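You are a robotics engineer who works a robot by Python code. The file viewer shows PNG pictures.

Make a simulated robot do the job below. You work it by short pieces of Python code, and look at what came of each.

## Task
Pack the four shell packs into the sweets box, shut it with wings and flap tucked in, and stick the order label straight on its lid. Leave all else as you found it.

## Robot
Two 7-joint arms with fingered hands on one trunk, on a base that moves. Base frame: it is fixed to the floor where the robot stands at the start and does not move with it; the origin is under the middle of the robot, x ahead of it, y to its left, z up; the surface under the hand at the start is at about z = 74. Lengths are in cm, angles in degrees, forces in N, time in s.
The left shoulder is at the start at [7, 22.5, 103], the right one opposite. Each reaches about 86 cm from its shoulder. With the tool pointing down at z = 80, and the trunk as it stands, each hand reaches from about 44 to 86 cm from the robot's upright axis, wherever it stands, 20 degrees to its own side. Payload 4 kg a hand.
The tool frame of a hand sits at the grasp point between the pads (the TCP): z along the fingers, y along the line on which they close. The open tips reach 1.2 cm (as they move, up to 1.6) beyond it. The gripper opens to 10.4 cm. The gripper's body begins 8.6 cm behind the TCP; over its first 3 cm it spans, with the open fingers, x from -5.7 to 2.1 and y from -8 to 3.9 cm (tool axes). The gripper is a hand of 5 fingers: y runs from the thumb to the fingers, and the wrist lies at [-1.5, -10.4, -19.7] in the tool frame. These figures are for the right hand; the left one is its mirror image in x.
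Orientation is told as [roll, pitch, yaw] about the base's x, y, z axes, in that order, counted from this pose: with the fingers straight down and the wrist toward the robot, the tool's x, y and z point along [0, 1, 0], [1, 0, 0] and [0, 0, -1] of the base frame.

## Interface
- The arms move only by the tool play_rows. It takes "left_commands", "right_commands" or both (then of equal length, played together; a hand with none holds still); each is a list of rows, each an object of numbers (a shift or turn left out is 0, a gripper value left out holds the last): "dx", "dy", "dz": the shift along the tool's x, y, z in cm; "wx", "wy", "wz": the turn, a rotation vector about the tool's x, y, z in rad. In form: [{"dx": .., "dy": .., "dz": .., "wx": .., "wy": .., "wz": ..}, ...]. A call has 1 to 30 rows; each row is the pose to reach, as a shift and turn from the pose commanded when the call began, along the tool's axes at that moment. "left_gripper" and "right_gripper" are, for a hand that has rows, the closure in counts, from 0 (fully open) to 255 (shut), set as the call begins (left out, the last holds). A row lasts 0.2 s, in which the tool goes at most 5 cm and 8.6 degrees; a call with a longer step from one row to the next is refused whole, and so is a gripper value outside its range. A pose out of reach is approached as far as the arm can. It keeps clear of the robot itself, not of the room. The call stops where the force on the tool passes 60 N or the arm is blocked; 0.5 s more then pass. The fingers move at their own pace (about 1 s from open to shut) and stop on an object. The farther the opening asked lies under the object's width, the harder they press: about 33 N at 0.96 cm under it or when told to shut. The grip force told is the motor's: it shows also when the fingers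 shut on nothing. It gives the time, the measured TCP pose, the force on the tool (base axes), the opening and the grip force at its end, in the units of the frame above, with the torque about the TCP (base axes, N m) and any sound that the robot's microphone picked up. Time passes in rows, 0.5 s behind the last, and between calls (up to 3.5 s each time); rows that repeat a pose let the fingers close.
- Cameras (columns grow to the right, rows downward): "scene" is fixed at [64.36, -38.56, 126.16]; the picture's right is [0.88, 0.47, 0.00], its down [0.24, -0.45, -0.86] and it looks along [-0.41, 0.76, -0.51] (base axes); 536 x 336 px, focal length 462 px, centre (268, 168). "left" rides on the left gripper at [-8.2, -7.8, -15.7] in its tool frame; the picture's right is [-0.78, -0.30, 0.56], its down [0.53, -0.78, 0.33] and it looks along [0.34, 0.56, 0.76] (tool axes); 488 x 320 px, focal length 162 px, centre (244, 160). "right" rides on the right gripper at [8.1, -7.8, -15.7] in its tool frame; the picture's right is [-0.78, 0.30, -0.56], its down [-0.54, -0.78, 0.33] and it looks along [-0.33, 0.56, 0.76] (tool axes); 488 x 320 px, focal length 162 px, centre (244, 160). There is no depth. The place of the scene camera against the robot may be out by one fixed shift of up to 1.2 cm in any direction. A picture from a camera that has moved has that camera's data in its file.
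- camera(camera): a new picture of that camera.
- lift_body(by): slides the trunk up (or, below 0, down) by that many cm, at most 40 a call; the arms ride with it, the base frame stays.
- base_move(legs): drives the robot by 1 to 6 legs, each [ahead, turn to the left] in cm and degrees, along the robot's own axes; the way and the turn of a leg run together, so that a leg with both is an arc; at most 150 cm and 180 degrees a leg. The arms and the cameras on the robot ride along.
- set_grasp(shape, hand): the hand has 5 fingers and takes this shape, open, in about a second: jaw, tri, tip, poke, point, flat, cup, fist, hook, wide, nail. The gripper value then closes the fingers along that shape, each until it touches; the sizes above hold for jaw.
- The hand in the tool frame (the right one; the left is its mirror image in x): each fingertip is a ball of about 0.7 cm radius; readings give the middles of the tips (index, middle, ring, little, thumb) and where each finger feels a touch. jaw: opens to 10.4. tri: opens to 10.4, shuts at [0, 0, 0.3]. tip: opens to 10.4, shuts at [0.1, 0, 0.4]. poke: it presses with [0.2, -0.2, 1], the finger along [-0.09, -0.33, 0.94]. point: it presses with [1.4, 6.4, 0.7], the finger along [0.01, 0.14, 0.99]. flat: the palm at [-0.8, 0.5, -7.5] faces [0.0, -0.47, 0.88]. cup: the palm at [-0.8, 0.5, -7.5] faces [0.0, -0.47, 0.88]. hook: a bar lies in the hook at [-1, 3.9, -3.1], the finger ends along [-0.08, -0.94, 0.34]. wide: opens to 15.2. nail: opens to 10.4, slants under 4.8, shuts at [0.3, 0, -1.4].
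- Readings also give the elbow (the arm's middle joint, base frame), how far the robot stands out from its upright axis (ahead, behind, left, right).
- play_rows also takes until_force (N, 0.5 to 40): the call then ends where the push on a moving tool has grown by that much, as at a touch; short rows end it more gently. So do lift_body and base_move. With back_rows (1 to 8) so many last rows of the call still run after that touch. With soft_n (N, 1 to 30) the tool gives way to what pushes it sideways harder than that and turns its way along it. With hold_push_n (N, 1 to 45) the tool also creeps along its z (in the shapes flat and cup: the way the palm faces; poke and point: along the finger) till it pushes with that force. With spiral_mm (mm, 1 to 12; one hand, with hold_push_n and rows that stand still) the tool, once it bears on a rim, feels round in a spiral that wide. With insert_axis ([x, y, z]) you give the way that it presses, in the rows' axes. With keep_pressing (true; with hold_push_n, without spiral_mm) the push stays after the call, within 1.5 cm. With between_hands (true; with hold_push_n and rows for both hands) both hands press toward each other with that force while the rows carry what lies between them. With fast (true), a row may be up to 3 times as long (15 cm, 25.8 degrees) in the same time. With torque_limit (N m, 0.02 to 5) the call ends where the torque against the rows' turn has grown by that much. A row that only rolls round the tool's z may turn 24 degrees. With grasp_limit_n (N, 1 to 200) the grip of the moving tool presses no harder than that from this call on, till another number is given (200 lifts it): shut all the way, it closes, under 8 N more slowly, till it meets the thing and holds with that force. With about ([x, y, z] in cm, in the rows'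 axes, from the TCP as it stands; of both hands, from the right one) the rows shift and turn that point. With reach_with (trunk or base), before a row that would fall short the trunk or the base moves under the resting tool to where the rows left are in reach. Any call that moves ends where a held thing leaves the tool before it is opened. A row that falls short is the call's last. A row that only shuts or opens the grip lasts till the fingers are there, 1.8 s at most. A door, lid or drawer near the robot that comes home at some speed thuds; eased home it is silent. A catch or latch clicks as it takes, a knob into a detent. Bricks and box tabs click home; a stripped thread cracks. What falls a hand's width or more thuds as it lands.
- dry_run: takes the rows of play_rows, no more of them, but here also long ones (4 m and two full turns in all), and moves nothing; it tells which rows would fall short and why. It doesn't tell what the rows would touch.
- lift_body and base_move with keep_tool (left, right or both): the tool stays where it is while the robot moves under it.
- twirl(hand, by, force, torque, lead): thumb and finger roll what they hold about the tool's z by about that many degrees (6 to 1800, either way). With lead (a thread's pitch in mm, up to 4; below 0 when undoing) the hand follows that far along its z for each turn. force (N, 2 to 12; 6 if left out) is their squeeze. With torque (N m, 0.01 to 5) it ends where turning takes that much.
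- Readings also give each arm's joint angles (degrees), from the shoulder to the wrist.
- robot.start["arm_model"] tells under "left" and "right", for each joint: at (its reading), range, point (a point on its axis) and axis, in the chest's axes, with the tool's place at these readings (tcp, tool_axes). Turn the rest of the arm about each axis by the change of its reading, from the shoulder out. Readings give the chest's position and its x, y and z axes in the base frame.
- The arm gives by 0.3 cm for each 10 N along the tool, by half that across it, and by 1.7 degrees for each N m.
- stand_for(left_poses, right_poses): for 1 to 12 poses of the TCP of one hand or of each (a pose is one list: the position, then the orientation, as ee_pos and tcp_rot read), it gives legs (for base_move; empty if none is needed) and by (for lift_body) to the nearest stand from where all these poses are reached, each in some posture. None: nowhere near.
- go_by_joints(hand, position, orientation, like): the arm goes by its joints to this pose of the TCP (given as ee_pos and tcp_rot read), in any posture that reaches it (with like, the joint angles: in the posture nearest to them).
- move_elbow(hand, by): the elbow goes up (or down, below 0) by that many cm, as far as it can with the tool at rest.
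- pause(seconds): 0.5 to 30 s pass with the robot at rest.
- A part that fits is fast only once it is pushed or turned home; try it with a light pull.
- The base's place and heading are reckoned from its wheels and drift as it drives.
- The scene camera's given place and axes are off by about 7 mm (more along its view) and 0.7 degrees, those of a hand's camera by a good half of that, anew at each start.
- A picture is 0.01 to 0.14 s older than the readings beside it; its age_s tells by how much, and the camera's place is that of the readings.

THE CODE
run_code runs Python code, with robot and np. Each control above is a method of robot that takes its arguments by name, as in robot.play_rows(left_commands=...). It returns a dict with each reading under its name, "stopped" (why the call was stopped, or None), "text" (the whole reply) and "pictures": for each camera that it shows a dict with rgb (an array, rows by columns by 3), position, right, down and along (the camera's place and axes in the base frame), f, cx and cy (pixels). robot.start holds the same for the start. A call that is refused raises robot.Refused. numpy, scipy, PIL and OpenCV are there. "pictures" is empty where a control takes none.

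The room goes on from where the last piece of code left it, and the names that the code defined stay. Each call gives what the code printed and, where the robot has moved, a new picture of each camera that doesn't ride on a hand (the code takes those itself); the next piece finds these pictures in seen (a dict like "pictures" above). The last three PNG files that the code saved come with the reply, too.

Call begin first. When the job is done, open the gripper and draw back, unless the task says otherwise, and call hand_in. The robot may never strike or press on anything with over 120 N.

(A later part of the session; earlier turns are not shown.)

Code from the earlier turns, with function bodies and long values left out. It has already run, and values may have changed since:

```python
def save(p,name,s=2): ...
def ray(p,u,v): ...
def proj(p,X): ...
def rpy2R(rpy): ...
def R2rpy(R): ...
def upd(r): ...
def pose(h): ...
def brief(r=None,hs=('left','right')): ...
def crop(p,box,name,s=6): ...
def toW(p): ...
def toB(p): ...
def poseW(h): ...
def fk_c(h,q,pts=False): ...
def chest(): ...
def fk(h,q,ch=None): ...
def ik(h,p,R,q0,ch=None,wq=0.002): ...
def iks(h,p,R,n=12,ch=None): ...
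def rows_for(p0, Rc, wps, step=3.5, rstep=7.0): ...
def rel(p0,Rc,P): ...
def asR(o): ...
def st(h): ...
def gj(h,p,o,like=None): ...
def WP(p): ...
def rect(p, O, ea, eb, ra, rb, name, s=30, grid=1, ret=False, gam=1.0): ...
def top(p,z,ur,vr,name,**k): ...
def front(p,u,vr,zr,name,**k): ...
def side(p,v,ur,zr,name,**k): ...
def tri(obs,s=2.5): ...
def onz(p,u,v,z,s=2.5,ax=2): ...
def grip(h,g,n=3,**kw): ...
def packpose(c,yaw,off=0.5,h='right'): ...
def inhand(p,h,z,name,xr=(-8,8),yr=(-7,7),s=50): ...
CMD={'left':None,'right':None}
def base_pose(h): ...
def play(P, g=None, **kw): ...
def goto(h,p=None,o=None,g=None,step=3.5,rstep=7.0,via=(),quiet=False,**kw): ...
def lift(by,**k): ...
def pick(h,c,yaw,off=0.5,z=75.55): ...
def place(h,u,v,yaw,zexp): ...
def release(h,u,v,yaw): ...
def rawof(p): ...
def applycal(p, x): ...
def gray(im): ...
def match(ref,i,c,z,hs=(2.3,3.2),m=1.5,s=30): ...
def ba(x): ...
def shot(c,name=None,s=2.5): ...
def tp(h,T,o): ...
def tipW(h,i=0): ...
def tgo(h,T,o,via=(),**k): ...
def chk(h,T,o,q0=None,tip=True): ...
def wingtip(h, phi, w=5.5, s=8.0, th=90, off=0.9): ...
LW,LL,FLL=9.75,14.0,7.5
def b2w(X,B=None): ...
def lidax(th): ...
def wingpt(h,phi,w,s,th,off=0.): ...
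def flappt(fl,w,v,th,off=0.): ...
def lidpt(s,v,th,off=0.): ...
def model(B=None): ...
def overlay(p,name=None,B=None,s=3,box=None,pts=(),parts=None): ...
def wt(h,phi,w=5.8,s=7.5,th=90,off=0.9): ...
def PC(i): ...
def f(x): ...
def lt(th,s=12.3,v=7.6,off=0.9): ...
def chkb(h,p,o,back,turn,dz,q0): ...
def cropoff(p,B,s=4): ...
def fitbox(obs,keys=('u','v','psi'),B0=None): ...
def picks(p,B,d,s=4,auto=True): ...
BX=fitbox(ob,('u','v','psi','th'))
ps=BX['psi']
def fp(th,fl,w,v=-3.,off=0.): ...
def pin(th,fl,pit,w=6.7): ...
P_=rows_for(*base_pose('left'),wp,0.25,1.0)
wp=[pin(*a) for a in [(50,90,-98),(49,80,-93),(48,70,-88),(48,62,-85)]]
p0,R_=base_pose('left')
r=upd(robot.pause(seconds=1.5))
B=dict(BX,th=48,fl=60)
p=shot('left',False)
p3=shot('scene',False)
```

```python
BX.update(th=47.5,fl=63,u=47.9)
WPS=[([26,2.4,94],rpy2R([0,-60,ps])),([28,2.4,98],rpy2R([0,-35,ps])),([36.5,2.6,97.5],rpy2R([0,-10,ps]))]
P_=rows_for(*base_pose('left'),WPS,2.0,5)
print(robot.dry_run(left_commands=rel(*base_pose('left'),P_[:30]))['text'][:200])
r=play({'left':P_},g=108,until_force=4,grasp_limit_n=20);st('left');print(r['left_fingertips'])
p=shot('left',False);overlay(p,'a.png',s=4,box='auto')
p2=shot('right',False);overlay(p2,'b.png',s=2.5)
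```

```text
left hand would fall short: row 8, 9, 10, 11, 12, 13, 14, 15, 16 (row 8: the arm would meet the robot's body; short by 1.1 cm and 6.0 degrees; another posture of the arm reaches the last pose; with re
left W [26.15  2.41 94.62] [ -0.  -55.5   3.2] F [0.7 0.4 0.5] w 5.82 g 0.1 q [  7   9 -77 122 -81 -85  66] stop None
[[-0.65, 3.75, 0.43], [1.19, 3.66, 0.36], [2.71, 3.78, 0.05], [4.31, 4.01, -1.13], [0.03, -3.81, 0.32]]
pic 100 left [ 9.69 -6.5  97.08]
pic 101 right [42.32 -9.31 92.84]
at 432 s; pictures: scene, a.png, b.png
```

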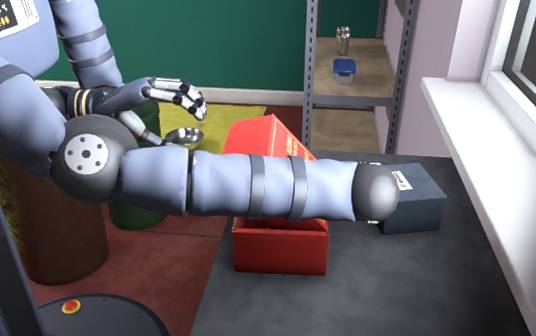

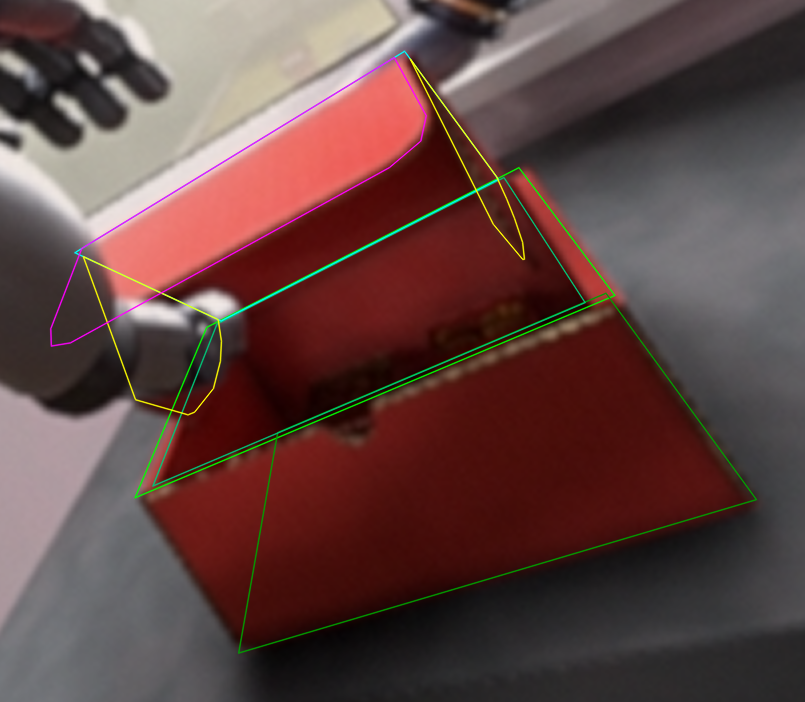

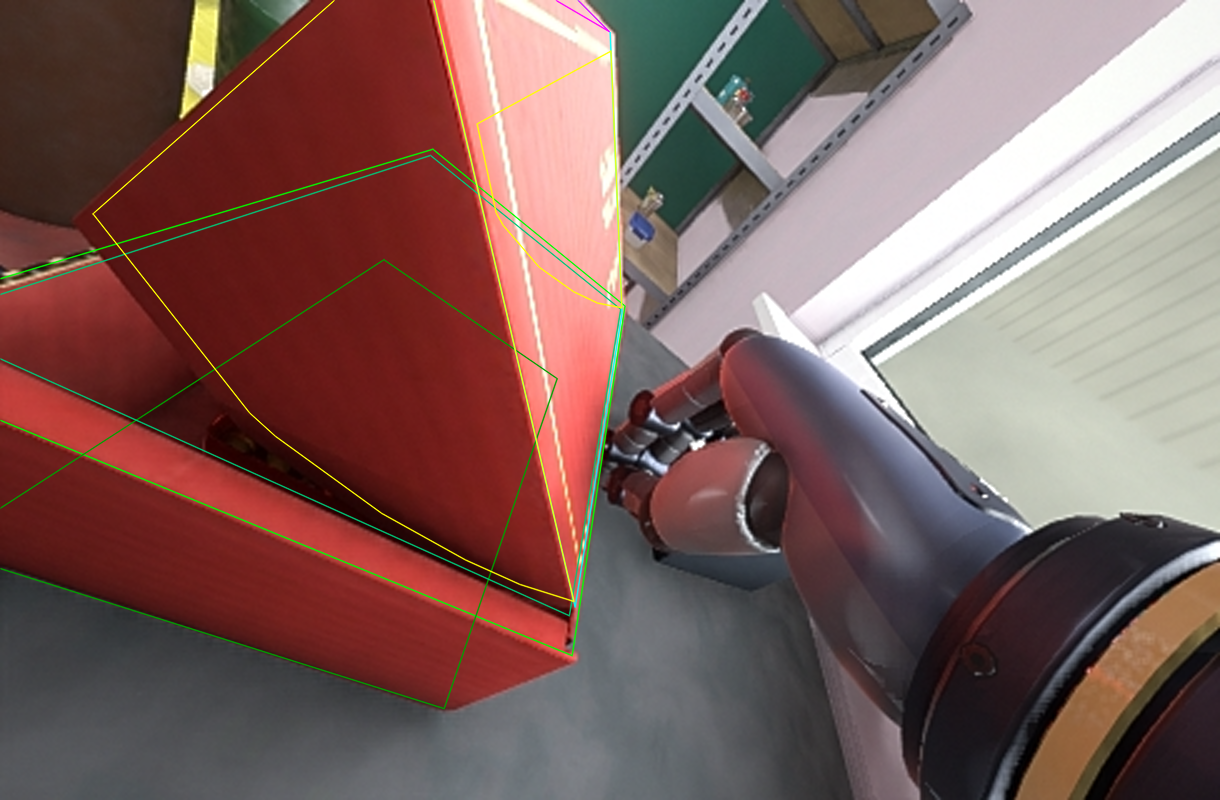

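```python
CMD['left']=None;BX['u']=48.0
WPS=[([30,2.4,96.5],rpy2R([0,-52,ps])),([36,2.4,98.5],rpy2R([0,-38,ps])),([37,2.6,97],rpy2R([0,-8,ps]))]
P_=rows_for(*base_pose('left'),WPS,2.0,5)
d=robot.dry_run(left_commands=rel(*base_pose('left'),P_[:30]))['text'];print(d[:300])
if d.startswith('every'):
    r=play({'left':P_},until_force=4);st('left')
    p=shot('left',False);overlay(p,'a.png',s=4,box='auto')
```

```text
every row is in reach
left fingertips at the last pose, as now bent (base frame): [[37.4, 16.4, 97.2], [36.7, 18.0, 97.2], [36.1, 19.4, 97.6], [35.5, 20.9, 98.9], [30.4, 13.9, 96.3]]
left W [37.16  2.63 97.1 ] [ 0.1 -7.9  3.5] F [ 0.4  0.3 -0.6] w 5.82 g 0.1 q [  40   -2  -50  114   -8 -114   50] stop None
pic 102 left [ 27.99  -5.89 111.22]
at 438 s; pictures: scene, a.png
```

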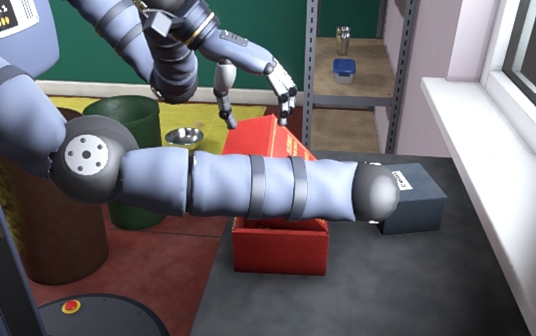

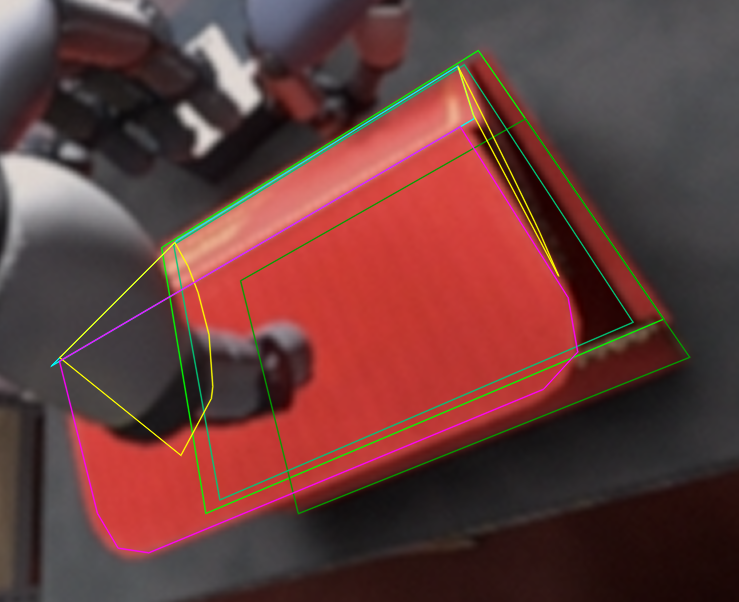

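```python
THB=np.array([0.03,-3.81,0.32]);FGR=np.array([-0.65,3.72,0.42])
from scipy.optimize import brentq
def ridge(th,fl,w=5.0,clear=0.0,off=0.95,v=-3.,du=0.0):
    T=flappt(fl,w,v,th,off)+[du,0,0];a,n=lidax(th)
    def gap(pit):
        R=rpy2R([0,pit,0]);return -(T+R@(FGR-THB)-[du,0,0])@n-1.0-clear
    pit=brentq(gap,-60,25)
    R=rpy2R([0,pit,ps]);return b2w(T)-R@THB,R
seq=[(47.5,63,5.2,0.6,1.8,0),(47.5,63,5.2,0.6,0.95,0),(47,72,5.15,0.5,.95,.05),(46.5,81,5.1,0.4,.95,.1),(46,90,5.05,0.3,.95,.15),(45,97,5.0,0.2,.95,.2),(44,104,5.0,0.1,.95,.2),(42,110,5.0,0.0,.95,.2)]
wp=[ridge(t,f,w,c_,o,du=du) for t,f,w,c_,o,du in seq]
for a,b in wp: print(a,R2rpy(b))
r=goto('left',*wp[0],step=1,until_force=3)
r=goto('left',*wp[-1],via=wp[1:-1],step=0.3,rstep=1.5,until_force=10)
r=upd(robot.pause(seconds=1));print(toW(r['left_wrist_force']),toW(r['right_wrist_force']),r.get('left_touch'),r.get('right_touch'),r['left_fingertips'])
B=dict(BX,th=42,fl=110,u=48.2)
p=shot('left',False);overlay(p,'a.png',s=4,B=B,box='auto')
p2=shot('right',False);overlay(p2,'b.png',s=2.5,B=B)
p3=shot('scene',False);overlay(p3,'c.png',s=4,B=B,box='auto')
```

```text
[37.07  2.6  93.34] [0.   0.75 3.44]
[37.26  2.61 92.81] [-0.   -3.65  3.44]
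[37.36  2.62 92.17] [-0.   -7.92  3.44]
[37.6   2.63 91.48] [  0.   -10.88   3.44]
[37.99  2.65 90.77] [ -0.   -12.24   3.44]
[38.33  2.67 90.07] [  0.   -12.24   3.44]
[38.67  2.69 89.37] [  0.   -11.93   3.44]
[38.9   2.71 88.59] [  0.   -11.88   3.44]
left W [37.17  2.64 93.34] [-0.2  0.7  3.6] F [-0.2 -0.6 -0.3] w 5.82 g 0.1 q [  39    0  -48  109    0 -113   52] stop None
left W [38.78  2.7  88.77] [  0.  -12.    3.5] F [-3.5 -0.7  2.2] w 6.12 g 0.1 q [ 34   6 -57 109 -11 -99  59] stop None
[-2.91 -0.94  3.1 ] [ 2.03 -0.86 -0.1 ] [None, None, None, None, [0.04, -3.16, 0.61]] [[1.62, 1.02, -1.03], None, None, None, None] [[-0.65, 3.75, 0.43], [1.19, 3.66, 0.36], [2.71, 3.78, 0.05], [4.31, 4.01, -1.13], [-0.01, -3.73, 0.21]]
pic 103 left [ 28.81  -5.9  102.17]
pic 104 right [42.31 -9.32 92.85]
pic 105 scene [ 46.53 -60.08 126.28]
at 446 s; pictures: scene, a.png, b.png, c.png
```

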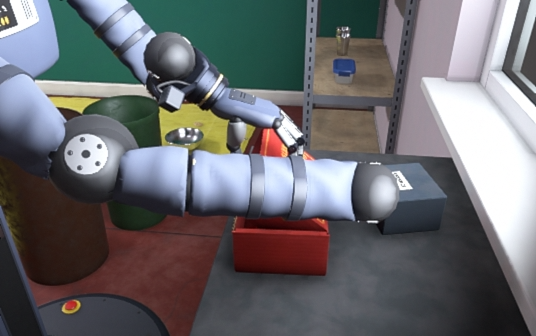

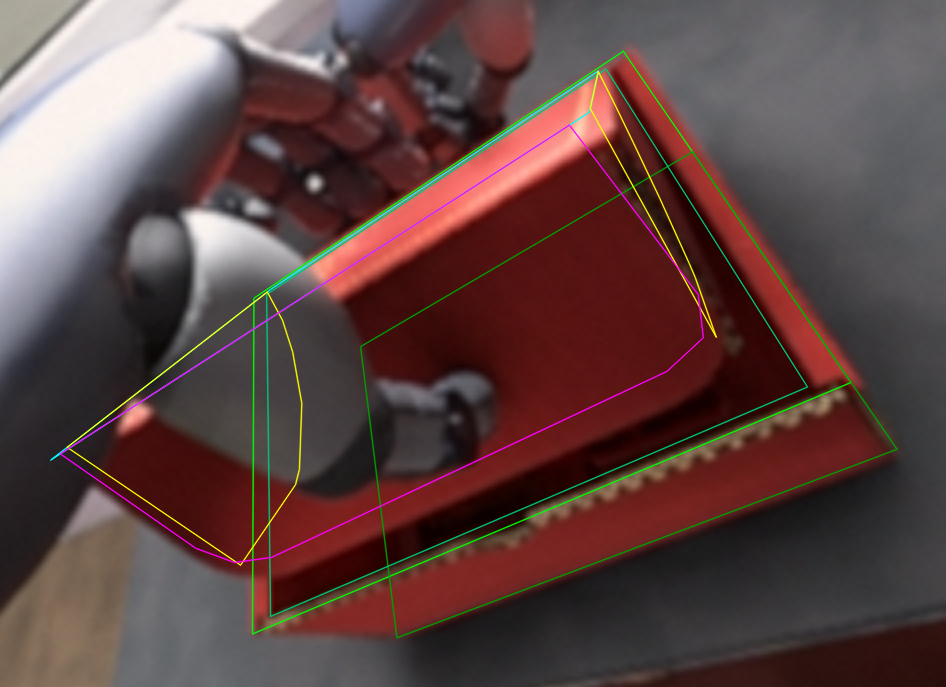

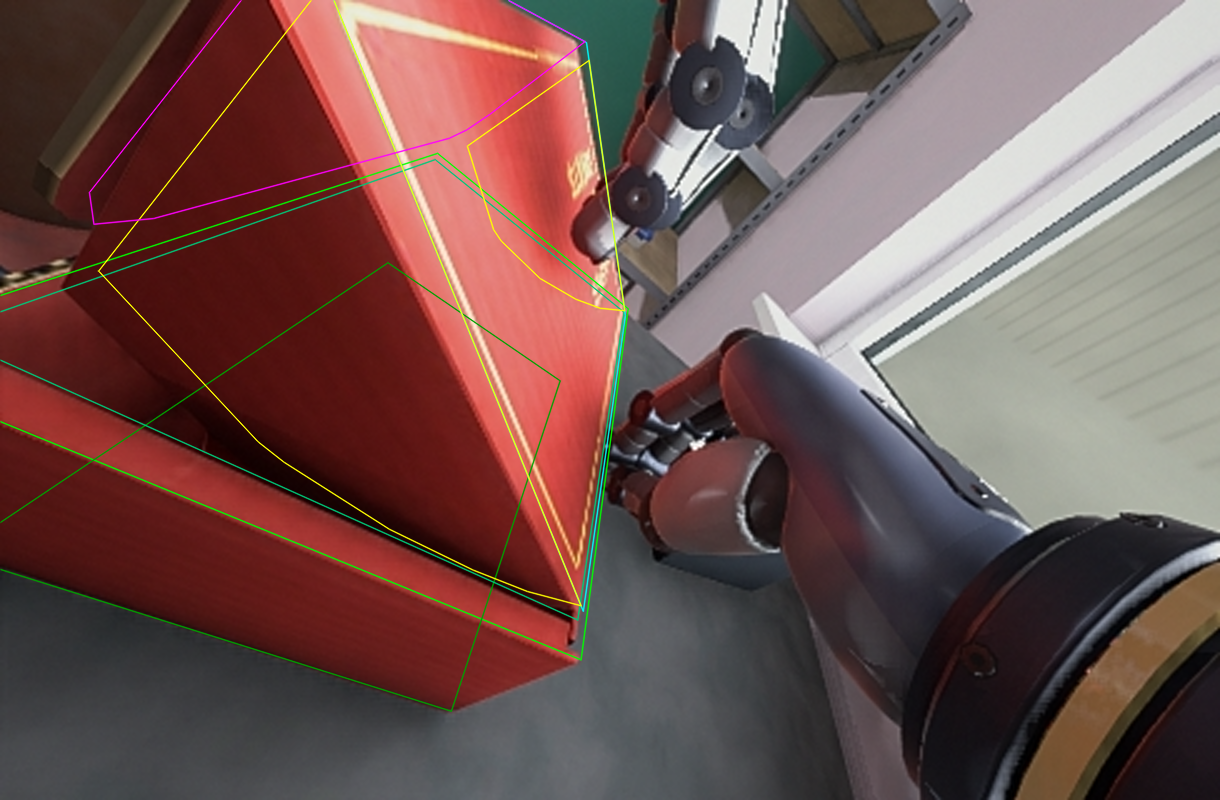

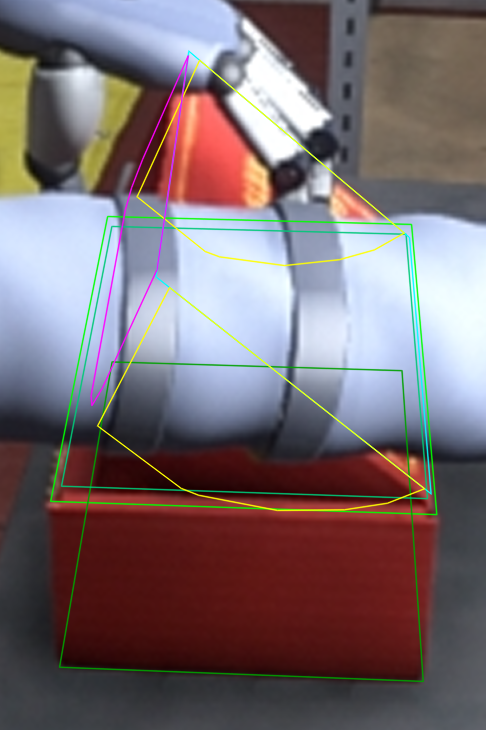

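```python
ob=picks(p,B,dict(FRT=(862,385),FRB=(897,460),FLT=(252,636),FLB=(393,640),LR=(615,137),FR=(672,400),FL=(272,578)))+picks(p2,B,dict(BRB=(452,710),BRT=(579,659)),s=2.5,auto=False)
B2=fitbox(ob,('u','v','psi','th','fl'),B)
print('tip radius',np.linalg.norm(flappt(B2['fl'],FLL,0,B2['th'])),flappt(B2['fl'],FLL,0,B2['th']))
overlay(p,'a.png',s=4,B=B2,box='auto');overlay(p2,'b.png',s=2.5,B=B2)
top(p,82.3,(30,44),(-8,14),'c.png',s=45)
```

```text
{'u': 48.13, 'v': 6.29, 'psi': 3.3, 'th': 39.75, 'wr': 97, 'wl': 93, 'fl': 106.04} [-2.6  0.3  0.1 -2.  -0.2 -0.2  0.8 -0.3 -2.7 -0.1  2.3 -0.4  1.5  0.3 -1.4  0.  -0.5 -0.3]
tip radius 13.936471614818899 [-13.78   0.     2.09]
at 446 s; pictures: a.png, b.png, c.png
```

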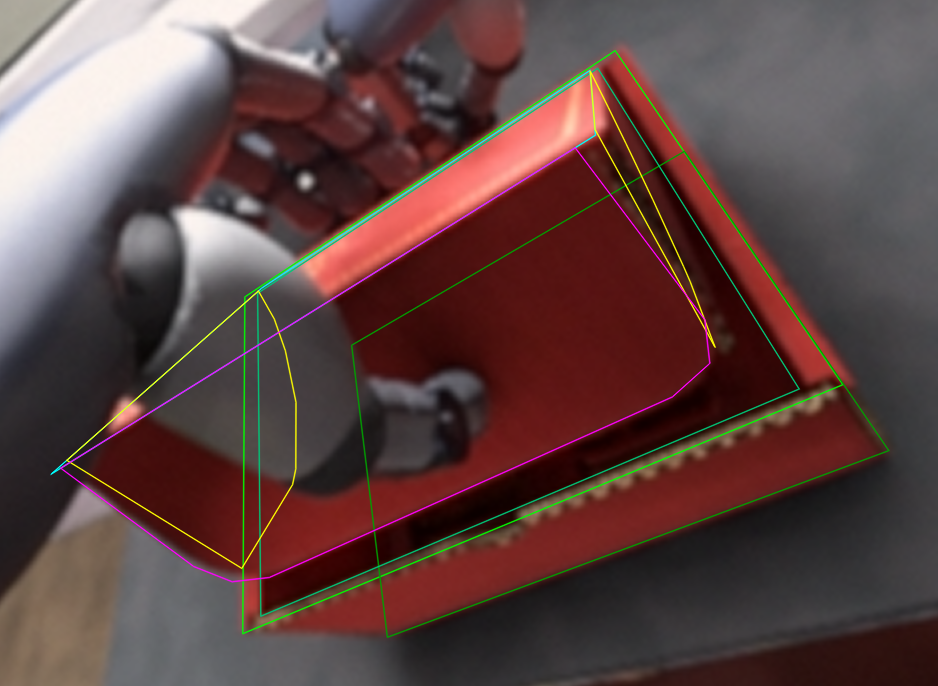

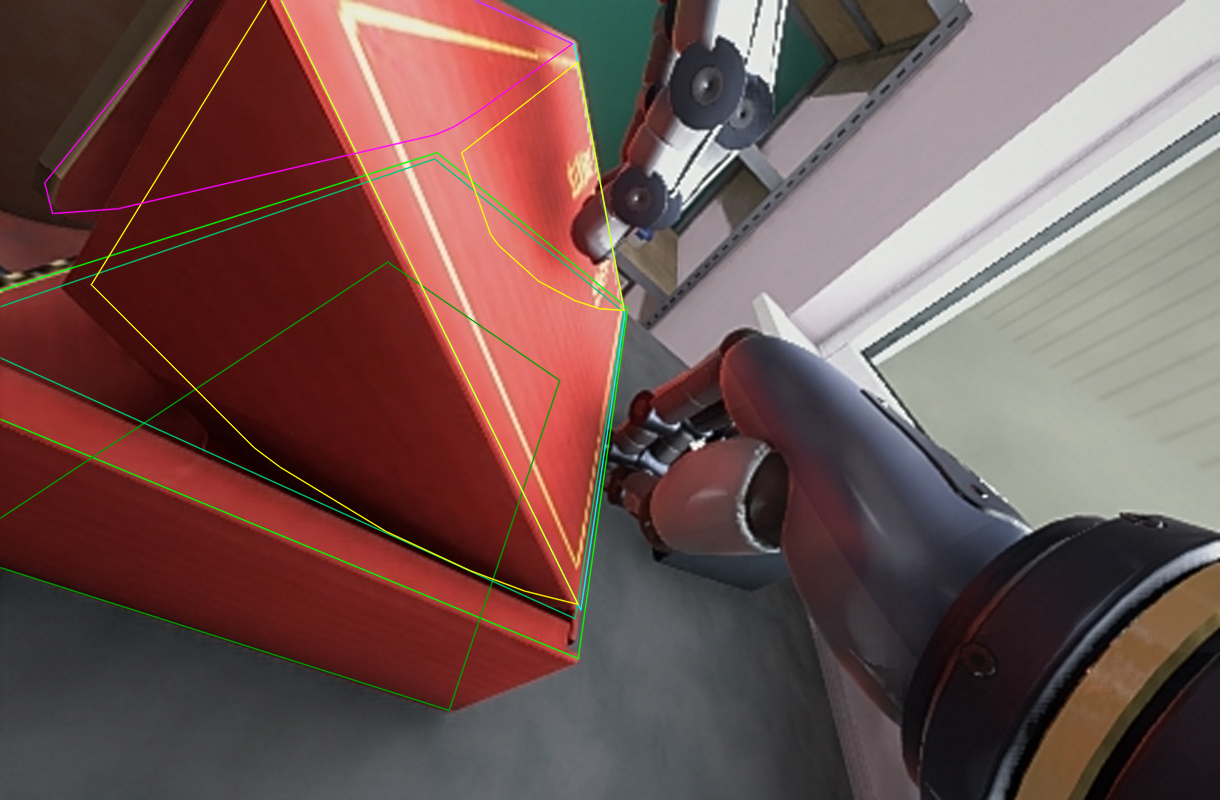

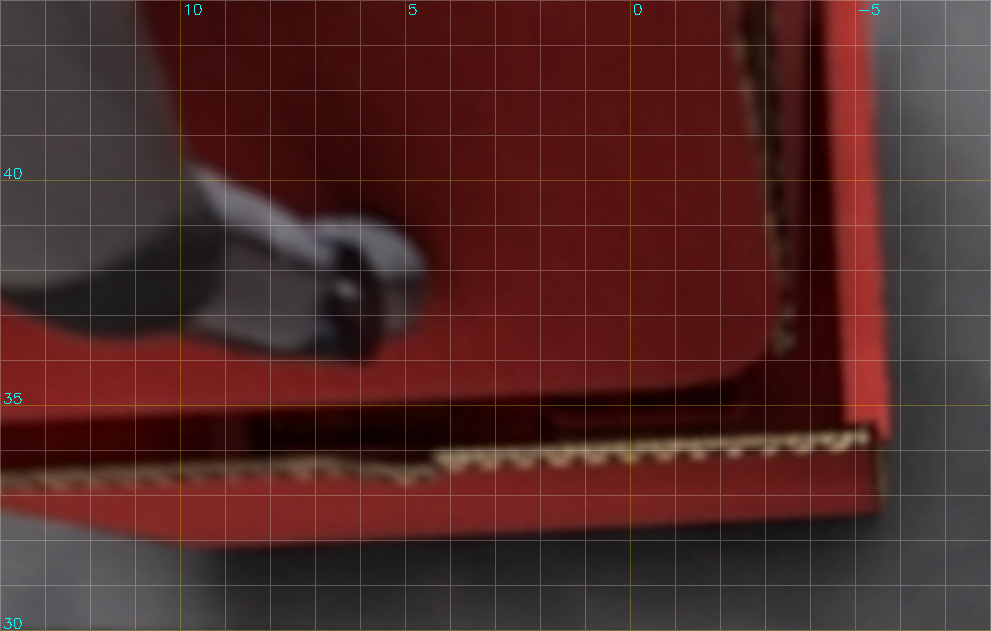

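```python
seq=[(40,112,5.0,0,.95,.2),(36,113,5.0,0,.95,.2),(33,113,4.95,0,.95,.2),(30,112.5,4.9,0,.95,.2),(28,112,4.85,0,.95,.2)]
wp=[ridge(t,f,w,c_,o,du=du) for t,f,w,c_,o,du in seq]
for a,b in wp: print(a,R2rpy(b),a+b@THB)
r=goto('left',*wp[-1],via=wp[:-1],step=0.2,rstep=1.0,until_force=5)
r=upd(robot.pause(seconds=1));print(toW(r['left_wrist_force']),toW(r['right_wrist_force']),r.get('left_touch'),r.get('right_touch'),r['left_fingertips'])
BX.update(u=48.13,psi=3.3)
B=dict(BX,th=28,fl=108)
p=shot('left',False);overlay(p,'a.png',s=4,B=B,box='auto')
p2=shot('right',False);overlay(p2,'b.png',s=2.5,B=B)
top(p,82.3,(30,44),(-8,14),'c.png',s=45)
```

```text
[38.86  2.7  88.14] [  0.   -13.48   3.44] [35.23  2.52 86.94]
[38.57  2.69 87.41] [ -0.   -17.25   3.44] [35.03  2.5  85.97]
[38.34  2.67 86.9 ] [ -0.   -19.68   3.44] [34.87  2.5  85.32]
[38.1   2.66 86.4 ] [ -0.   -22.22   3.44] [34.7   2.49 84.67]
[37.95  2.65 86.08] [  0.   -23.76   3.44] [34.59  2.48 84.25]
left W [37.92  2.62 86.25] [  0.1 -23.6   3.5] F [-3.5 -0.1  2.1] w 6.0 g 0.0 q [ 30  10 -67 110 -26 -92  68] stop None
[-2.98 -0.27  0.  ] [ 1.58 -0.06  0.  ] [None, None, None, None, [0.02, -3.18, 0.53]] [[1.69, 1.0, -1.04], None, None, None, None] [[-0.65, 3.75, 0.43], [1.19, 3.66, 0.36], [2.71, 3.78, 0.05], [4.31, 4.01, -1.13], [-0.03, -3.82, 0.26]]
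pic 106 left [25.39 -6.06 97.06]
pic 107 right [42.32 -9.32 92.85]
at 450 s; pictures: scene, a.png, b.png, c.png
```

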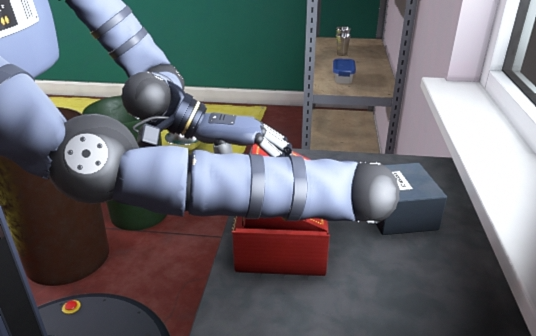

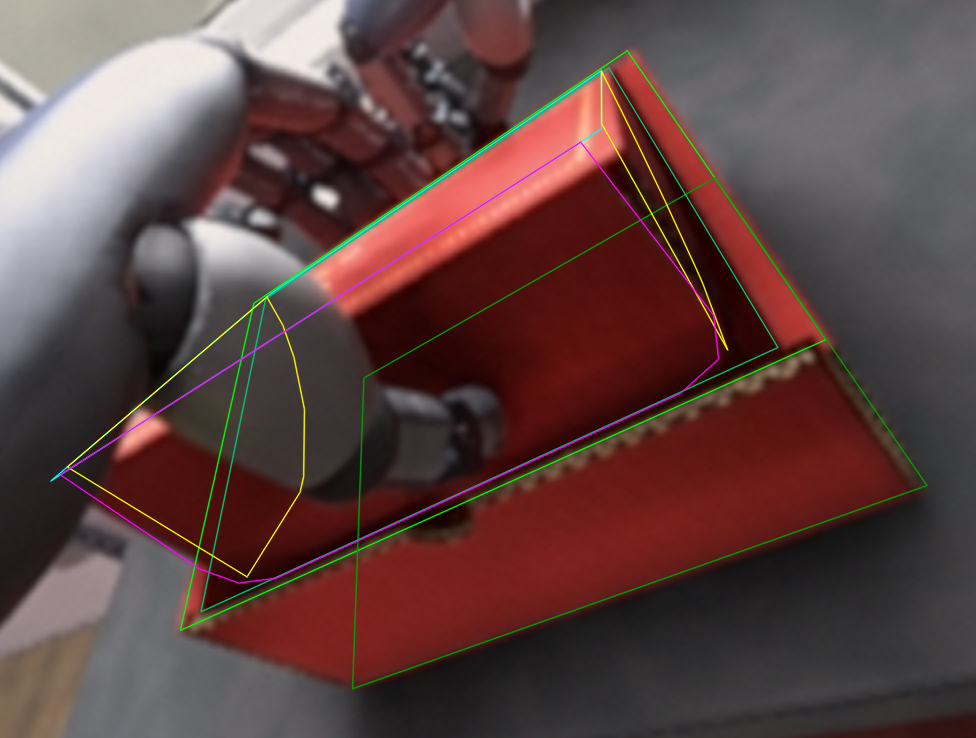

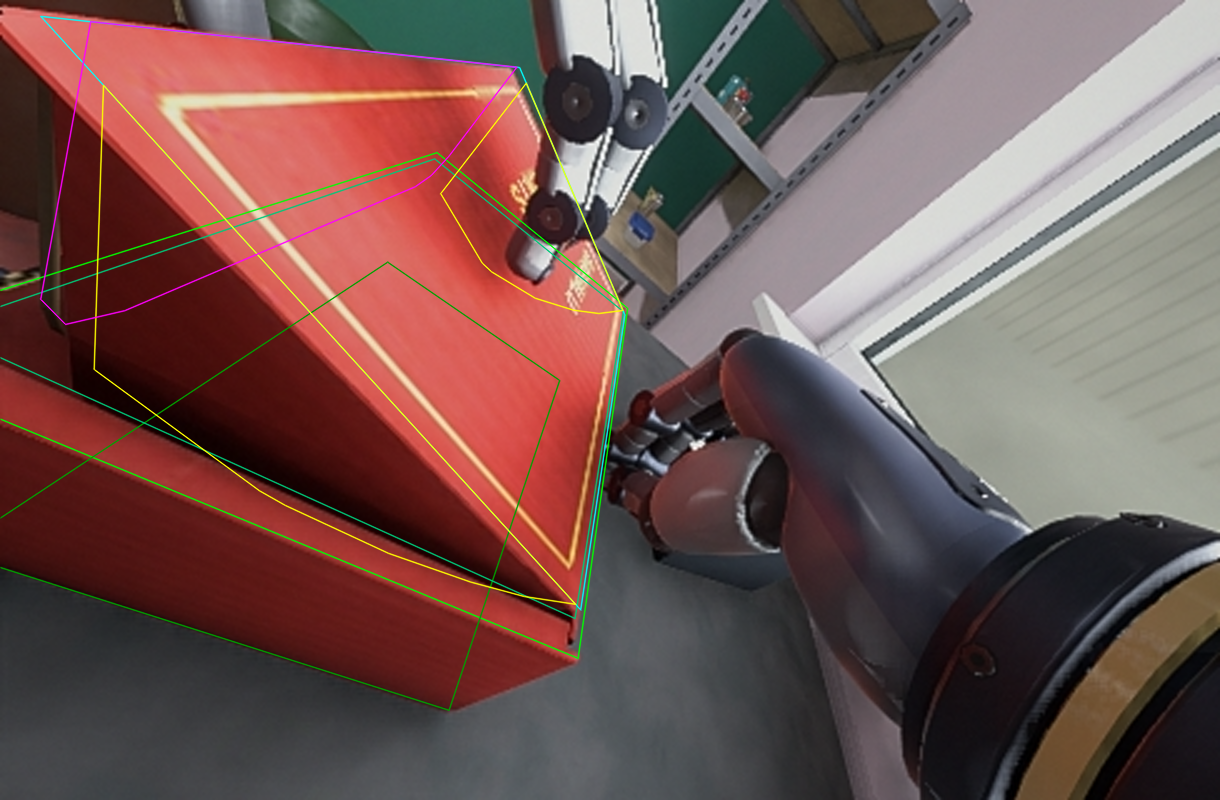

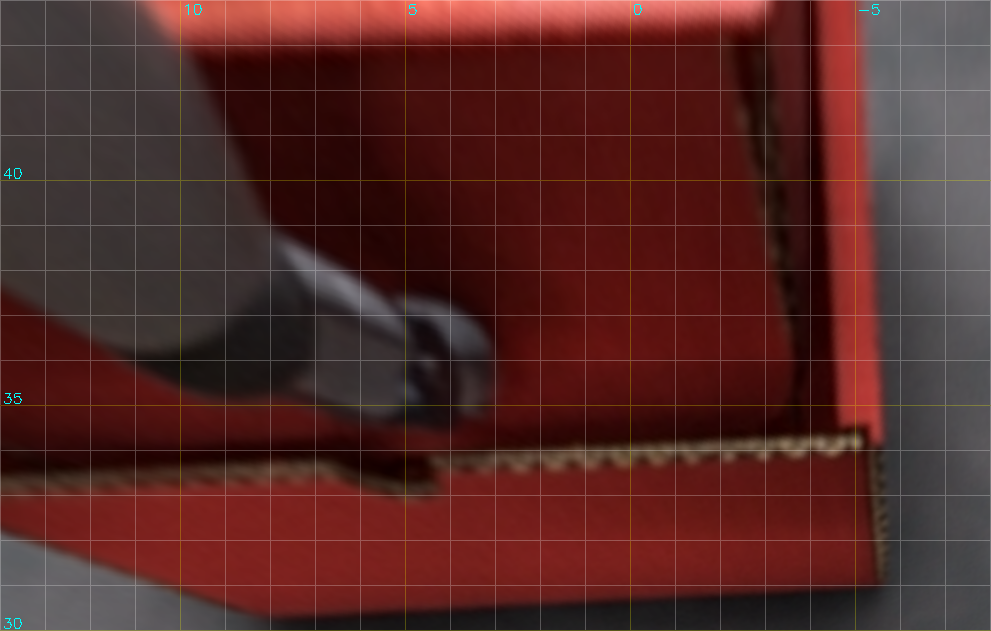

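```python
p0,R_=base_pose('left');T=p0+R_@THB
R1=rpy2R([0,-17,ps]);p1=T+[0,0,-0.45]-R1@THB
r=goto('left',p1,R1,step=0.15,rstep=1.0,until_force=7);print(r.get('left_touch'))
F=p1+R1@FGR;print('finger',F)
# open in place
n=5
r=play({'left':[(p1-R1[:,1]*1.55*min(1,(i+1)/2),R1) for i in range(n)]},g=32);st('left');print(r.get('left_touch'),r['left_fingertips'])
print('index',tipW('left',0),'thumb',tipW('left',4))
B=dict(BX,th=20,fl=104)
p=shot('left',False);overlay(p,'a.png',s=4,B=B,box='auto')
p2=shot('right',False);overlay(p2,'b.png',s=2.5,B=B)
```

```text
left W [38.12  2.57 85.51] [ -0.1 -17.    3.6] F [-3.  -0.3  0.7] w 6.04 g 0.0 q [ 30   8 -63 108 -19 -93  64] stop None
[None, None, None, None, [0.01, -3.23, 0.48]]
finger [41.85  2.23 85.9 ]
left W [36.72  2.61 84.9 ] [ -0.1 -17.3   3.7] F [1.6 0.2 0.3] w 9.08 g 0.0 q [ 29   9 -64 110 -21 -94  65] stop None
[[-0.63, 4.93, 0.8], [1.1, 4.92, 0.83], None, None, None] [[-0.52, 5.3, 0.37], [1.11, 5.25, 0.44], [2.68, 5.27, -0.06], [4.33, 5.08, -1.54], [-0.03, -5.42, 0.21]]
index [41.91  2.42 86.12] thumb [31.62  2.25 83.09]
pic 108 left [25.44 -6.08 97.19]
pic 109 right [42.33 -9.32 92.83]
at 453 s; pictures: scene, a.png, b.png
```

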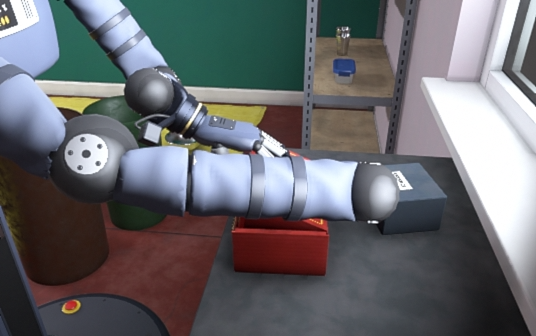

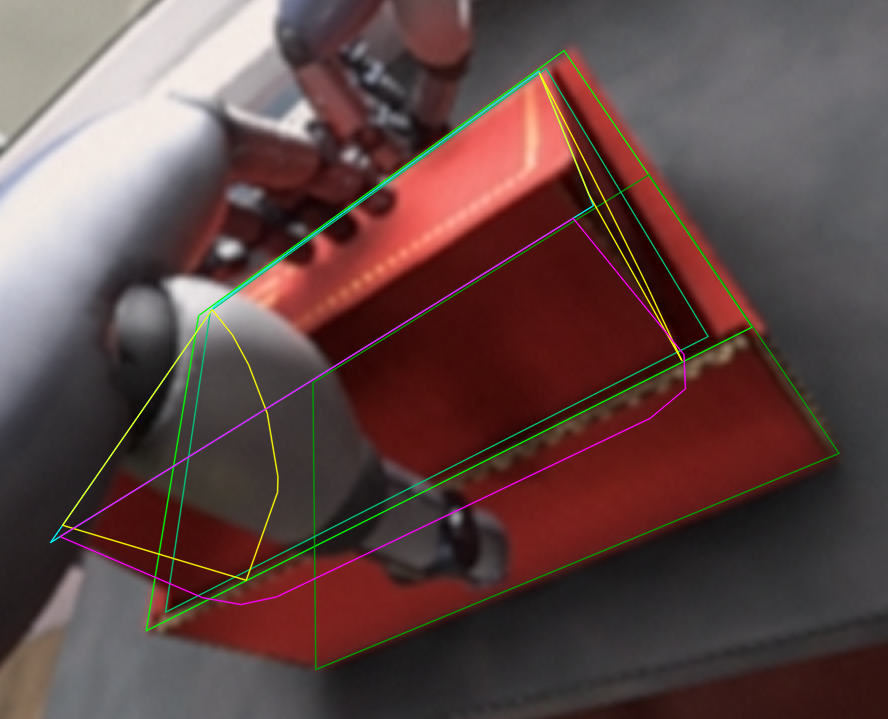

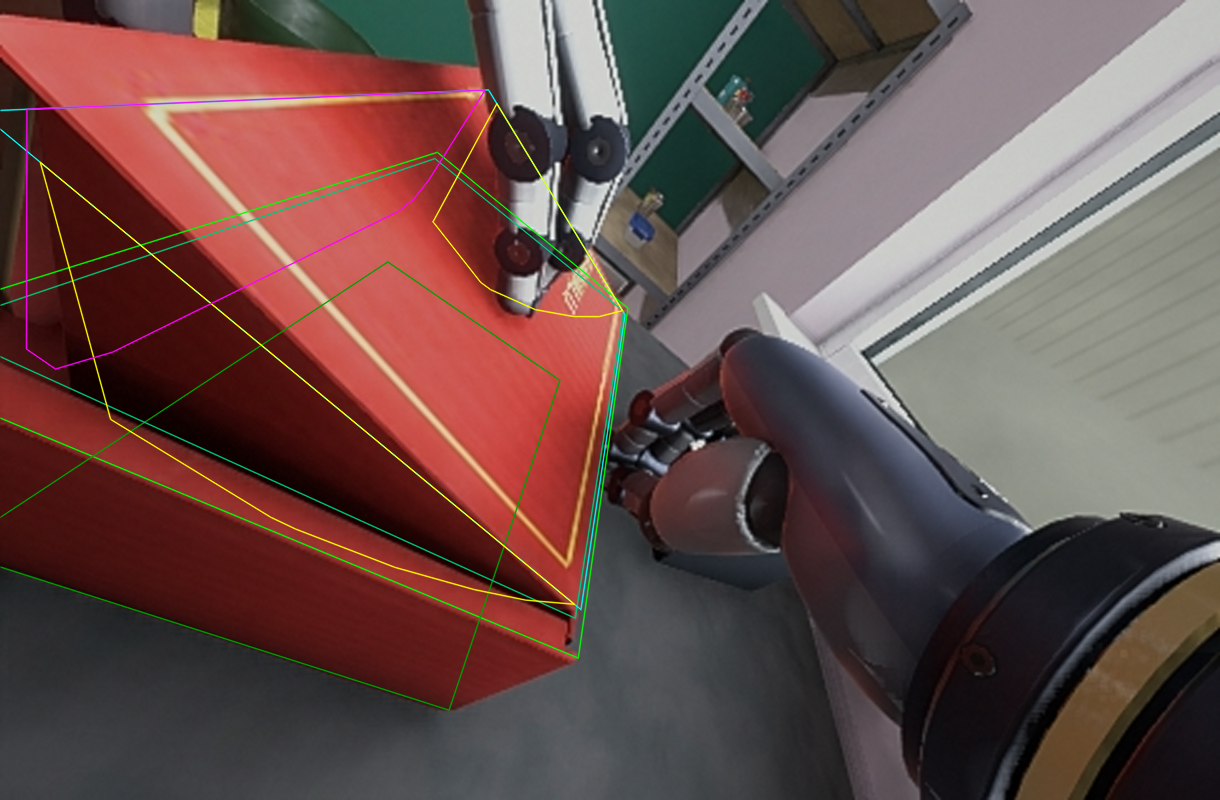

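```python
FG2=np.array([-0.52,5.28,0.40])
def lidp(th,s,pit,v=-3.6,off=0.9):
    R=rpy2R([0,pit,ps]);return b2w(lidpt(s,v,th,off))-R@FG2,R
print(lidp(25,7.25,-17),base_pose('left')[0])
for seq in [[(22,7.25,-15),(17,7.25,-13),(12,7.25,-11)],[(8,7.25,-9),(5,7.25,-8)]]:
    wp=[lidp(*a) for a in seq]
    r=goto('left',*wp[-1],via=wp[:-1],step=0.15,rstep=1.0,until_force=8)
    if r['stopped']:break
r=upd(robot.pause(seconds=1));print(toW(r['left_wrist_force']),r.get('left_touch'),r['left_fingertips']);print('index',tipW('left',0))
B=dict(BX,th=7,fl=97)
p=shot('left',False);overlay(p,'a.png',s=4,B=B,box='auto',parts=['top','bot','lid'])
p2=shot('right',False);overlay(p2,'b.png',s=2.5,B=B,parts=['top','bot','lid'])
```

```text
(array([36.97,  2.55, 85.12]), array([[-0.06,  0.95,  0.29],
       [ 1.  ,  0.06,  0.02],
       [ 0.  ,  0.29, -0.96]])) [36.66  2.57 84.77]
left W [36.19  2.45 84.43] [  0.  -11.5   3.8] F [0.3 0.3 2.9] w 9.14 g 0.0 q [ 29   8 -61 109 -15 -96  63] stop None
left W [36.07  2.4  83.7 ] [-0.2 -8.7  3.8] F [1.6 0.2 2.6] w 9.04 g 0.0 q [ 29   7 -60 108 -13 -96  62] stop None
[ 0.41 -0.9   1.5 ] [None, [1.23, 5.47, 1.21], None, None, None] [[-0.52, 5.3, 0.37], [1.05, 5.19, 0.33], [2.68, 5.27, -0.06], [4.33, 5.08, -1.54], [-0.03, -5.42, 0.21]]
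index [41.38  2.21 84.05]
pic 110 left [26.91 -5.97 97.7 ]
pic 111 right [42.31 -9.33 92.84]
at 458 s; pictures: scene, a.png, b.png
```

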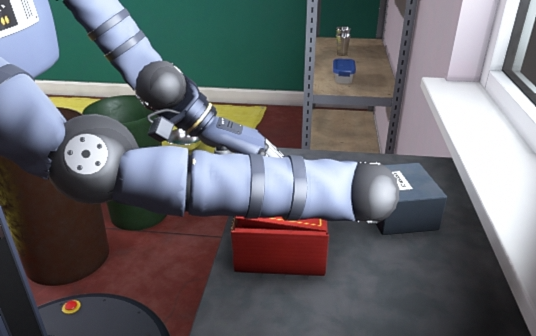

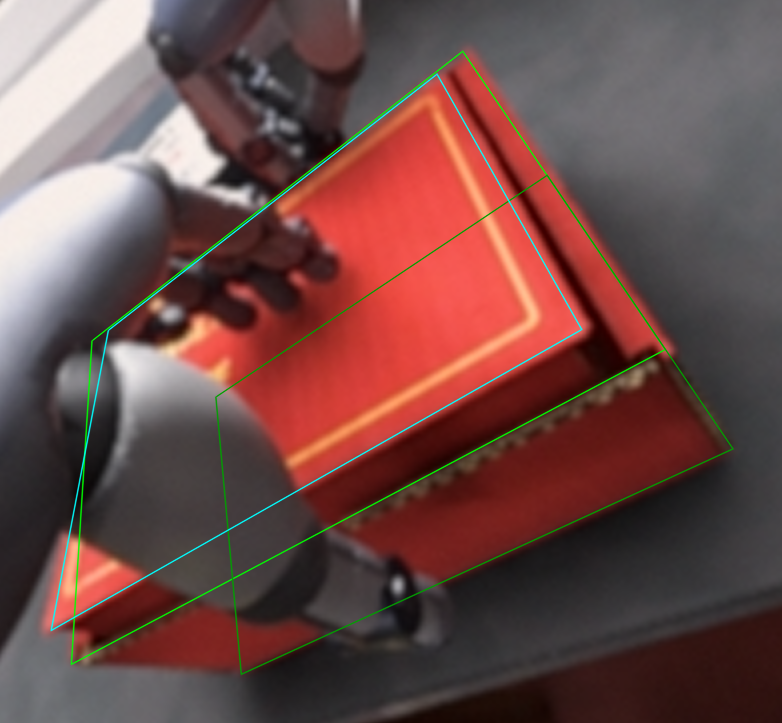

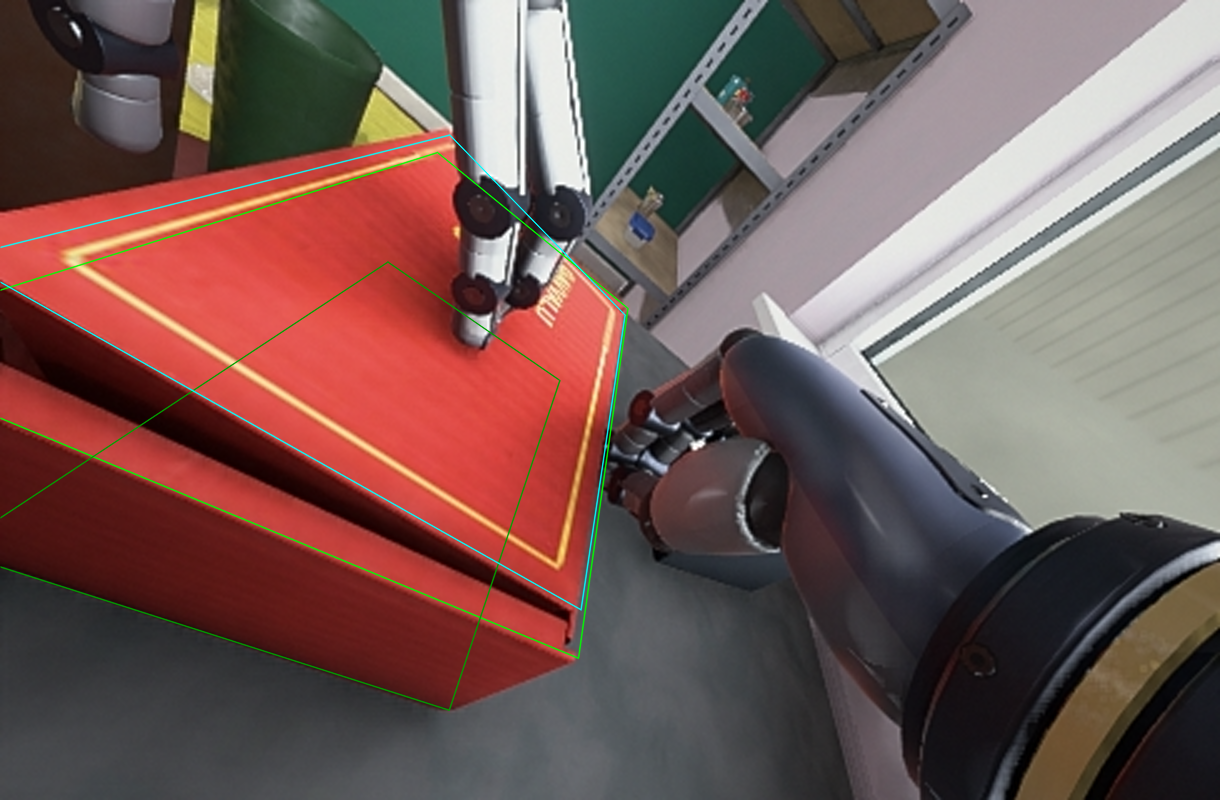

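```python
p0,R_=base_pose('left')
r=goto('left',p0+[-0.05,0,-1.4],step=0.06,until_force=8)
print([l for l in r['text'].split('\n') if 'sound' in l or 'click' in l or 'heard' in l], [k for k in r if 'sound' in k or 'heard' in k])
r=upd(robot.pause(seconds=1));print(toW(r['left_wrist_force']),r.get('left_touch'),r['left_fingertips']);print('index',tipW('left',0),tipW('left',1))
B=dict(BX,th=0,fl=90)
p=shot('left',False);overlay(p,'a.png',s=4,B=B,box='auto',parts=['top','bot'])
p2=shot('right','b.png')
```

```text
left W [35.99  2.54 82.49] [-0.3 -8.6  3.8] F [-0.4  0.   4.4] w 9.06 g 0.1 q [ 28   8 -61 107 -13 -95  63] stop None
[] []
[-1.43  0.75  5.5 ] [None, [1.08, 5.43, 1.19], None, None, None] [[-0.52, 5.3, 0.37], [1.05, 5.19, 0.33], [2.68, 5.27, -0.06], [4.33, 5.08, -1.54], [-0.03, -5.42, 0.21]]
index [41.29  2.38 82.95] [41.07  3.94 82.97]
pic 112 left [26.7  -6.   96.49]
pic 113 right [42.21 -9.28 92.95]
at 464 s; pictures: scene, a.png, b.png
```

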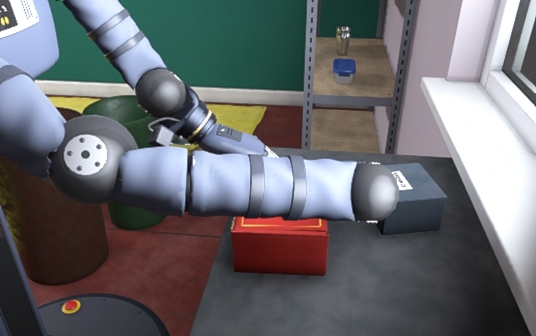

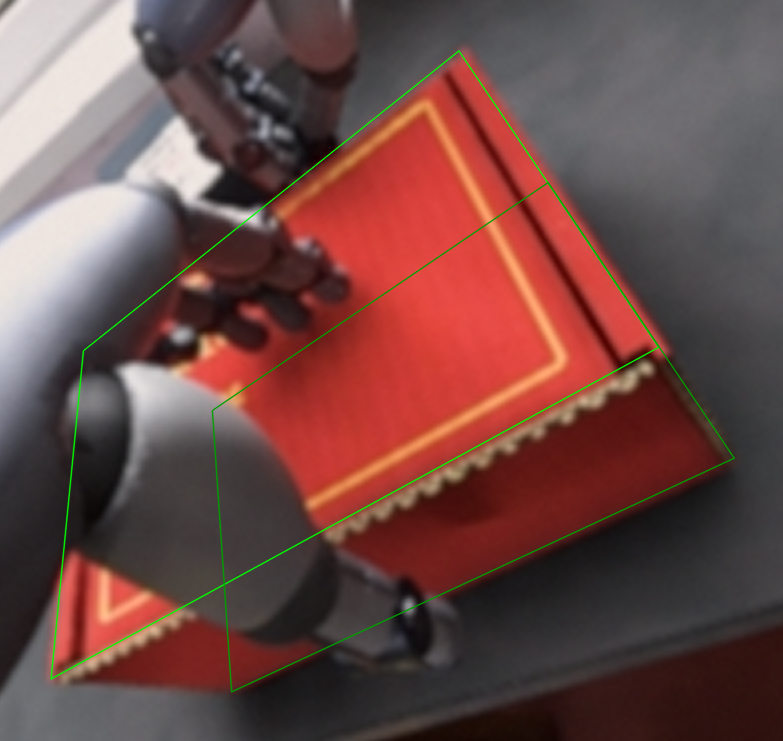

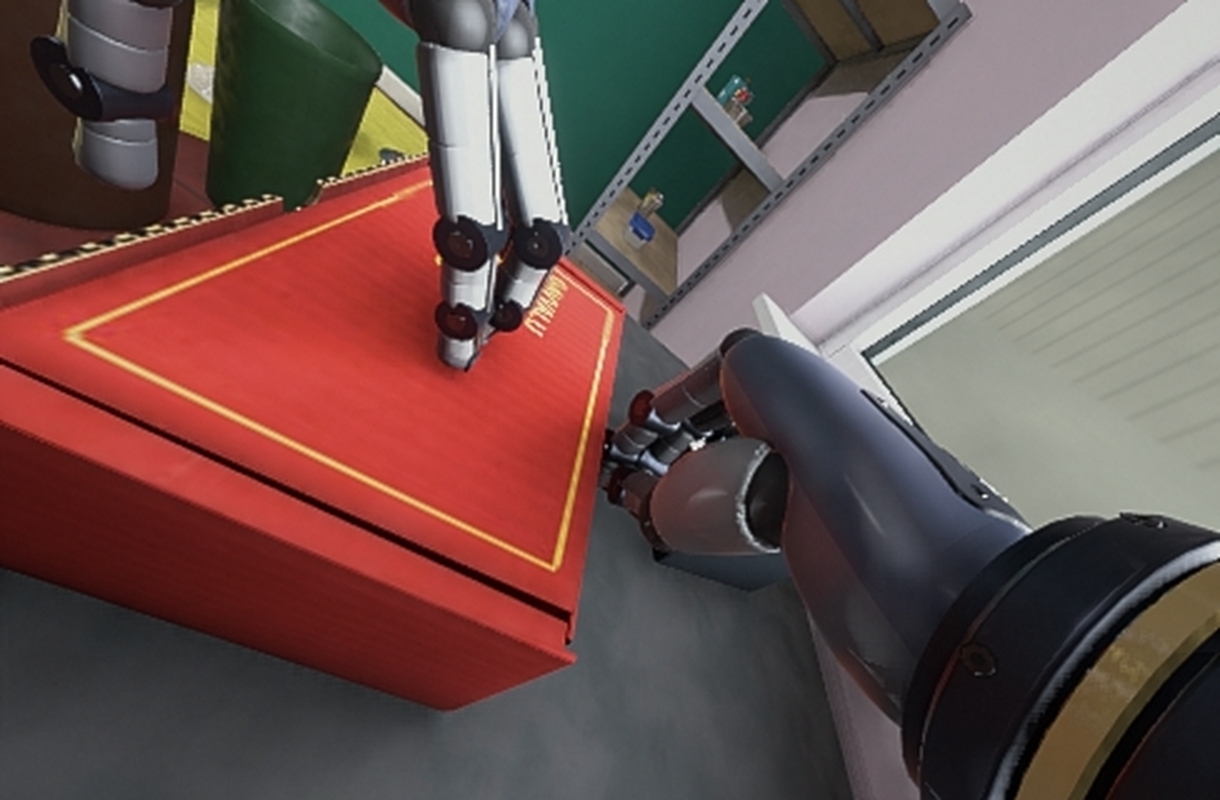

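```python
r=upd(robot.pause(seconds=5));print(toW(r['left_wrist_force']))
p0,R_=base_pose('left')
r=goto('left',p0+[0,0,1.6],step=0.1);print(r.get('left_touch'))
r=upd(robot.pause(seconds=1));print(toW(r['left_wrist_force']),r.get('left_touch'),tipW('left',1))
p2=shot('right','a.png')
r=goto('left',p0+[0,0,4.5],step=0.3);print(r.get('left_touch'))
r=upd(robot.pause(seconds=3));print(r['text'][-400:])
p2=shot('right','b.png')
p=shot('left',False);overlay(p,'c.png',s=4,B=B,box='auto',parts=['top','bot'])
```

```text
[-2.2  0.4  5.4]
left W [35.92  2.46 83.85] [-0.3 -8.2  3.6] F [-0.5  0.4  0.1] w 9.07 g 0.2 q [ 29   7 -60 108 -12 -97  62] stop None
None
[-0.5   0.08  0.  ] None [41.15  3.88 84.26]
pic 114 right [42.26 -9.28 92.92]
left W [35.9   2.43 86.75] [-0.3 -8.2  3.6] F [ 0.3 -0.4 -0.1] w 9.07 g 0.0 q [  31    6  -58  111  -11 -101   60] stop None
None
 0.4, 0.13], [-4.3, 0.6, -1.3], [-0.02, 0.21, 0.01]]
right_joint angles: [56.4, 5.9, -40.6, 32.5, 94.3, -76.4, -91.4]
right_elbow: [28.07, -10.57, 101.82]
trunk travel left (down, up): [-68.4, 25.6]
robot x, y, heading: [-13.21, 1.17, 19.6]
stands out: [69.0, 27.0, 31.4, 32.1]
chest position: [-13.36, 1.19, 118.84]
chest axes: [[0.9421, 0.3353, -0.0002], [-0.3353, 0.9421, 0.0], [0.0002, 0.0, 1.0]]
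pic 115 right [42.26 -9.28 92.92]
pic 116 left [ 26.72  -6.   100.8 ]
at 479 s; pictures: scene, a.png, b.png, c.png
```

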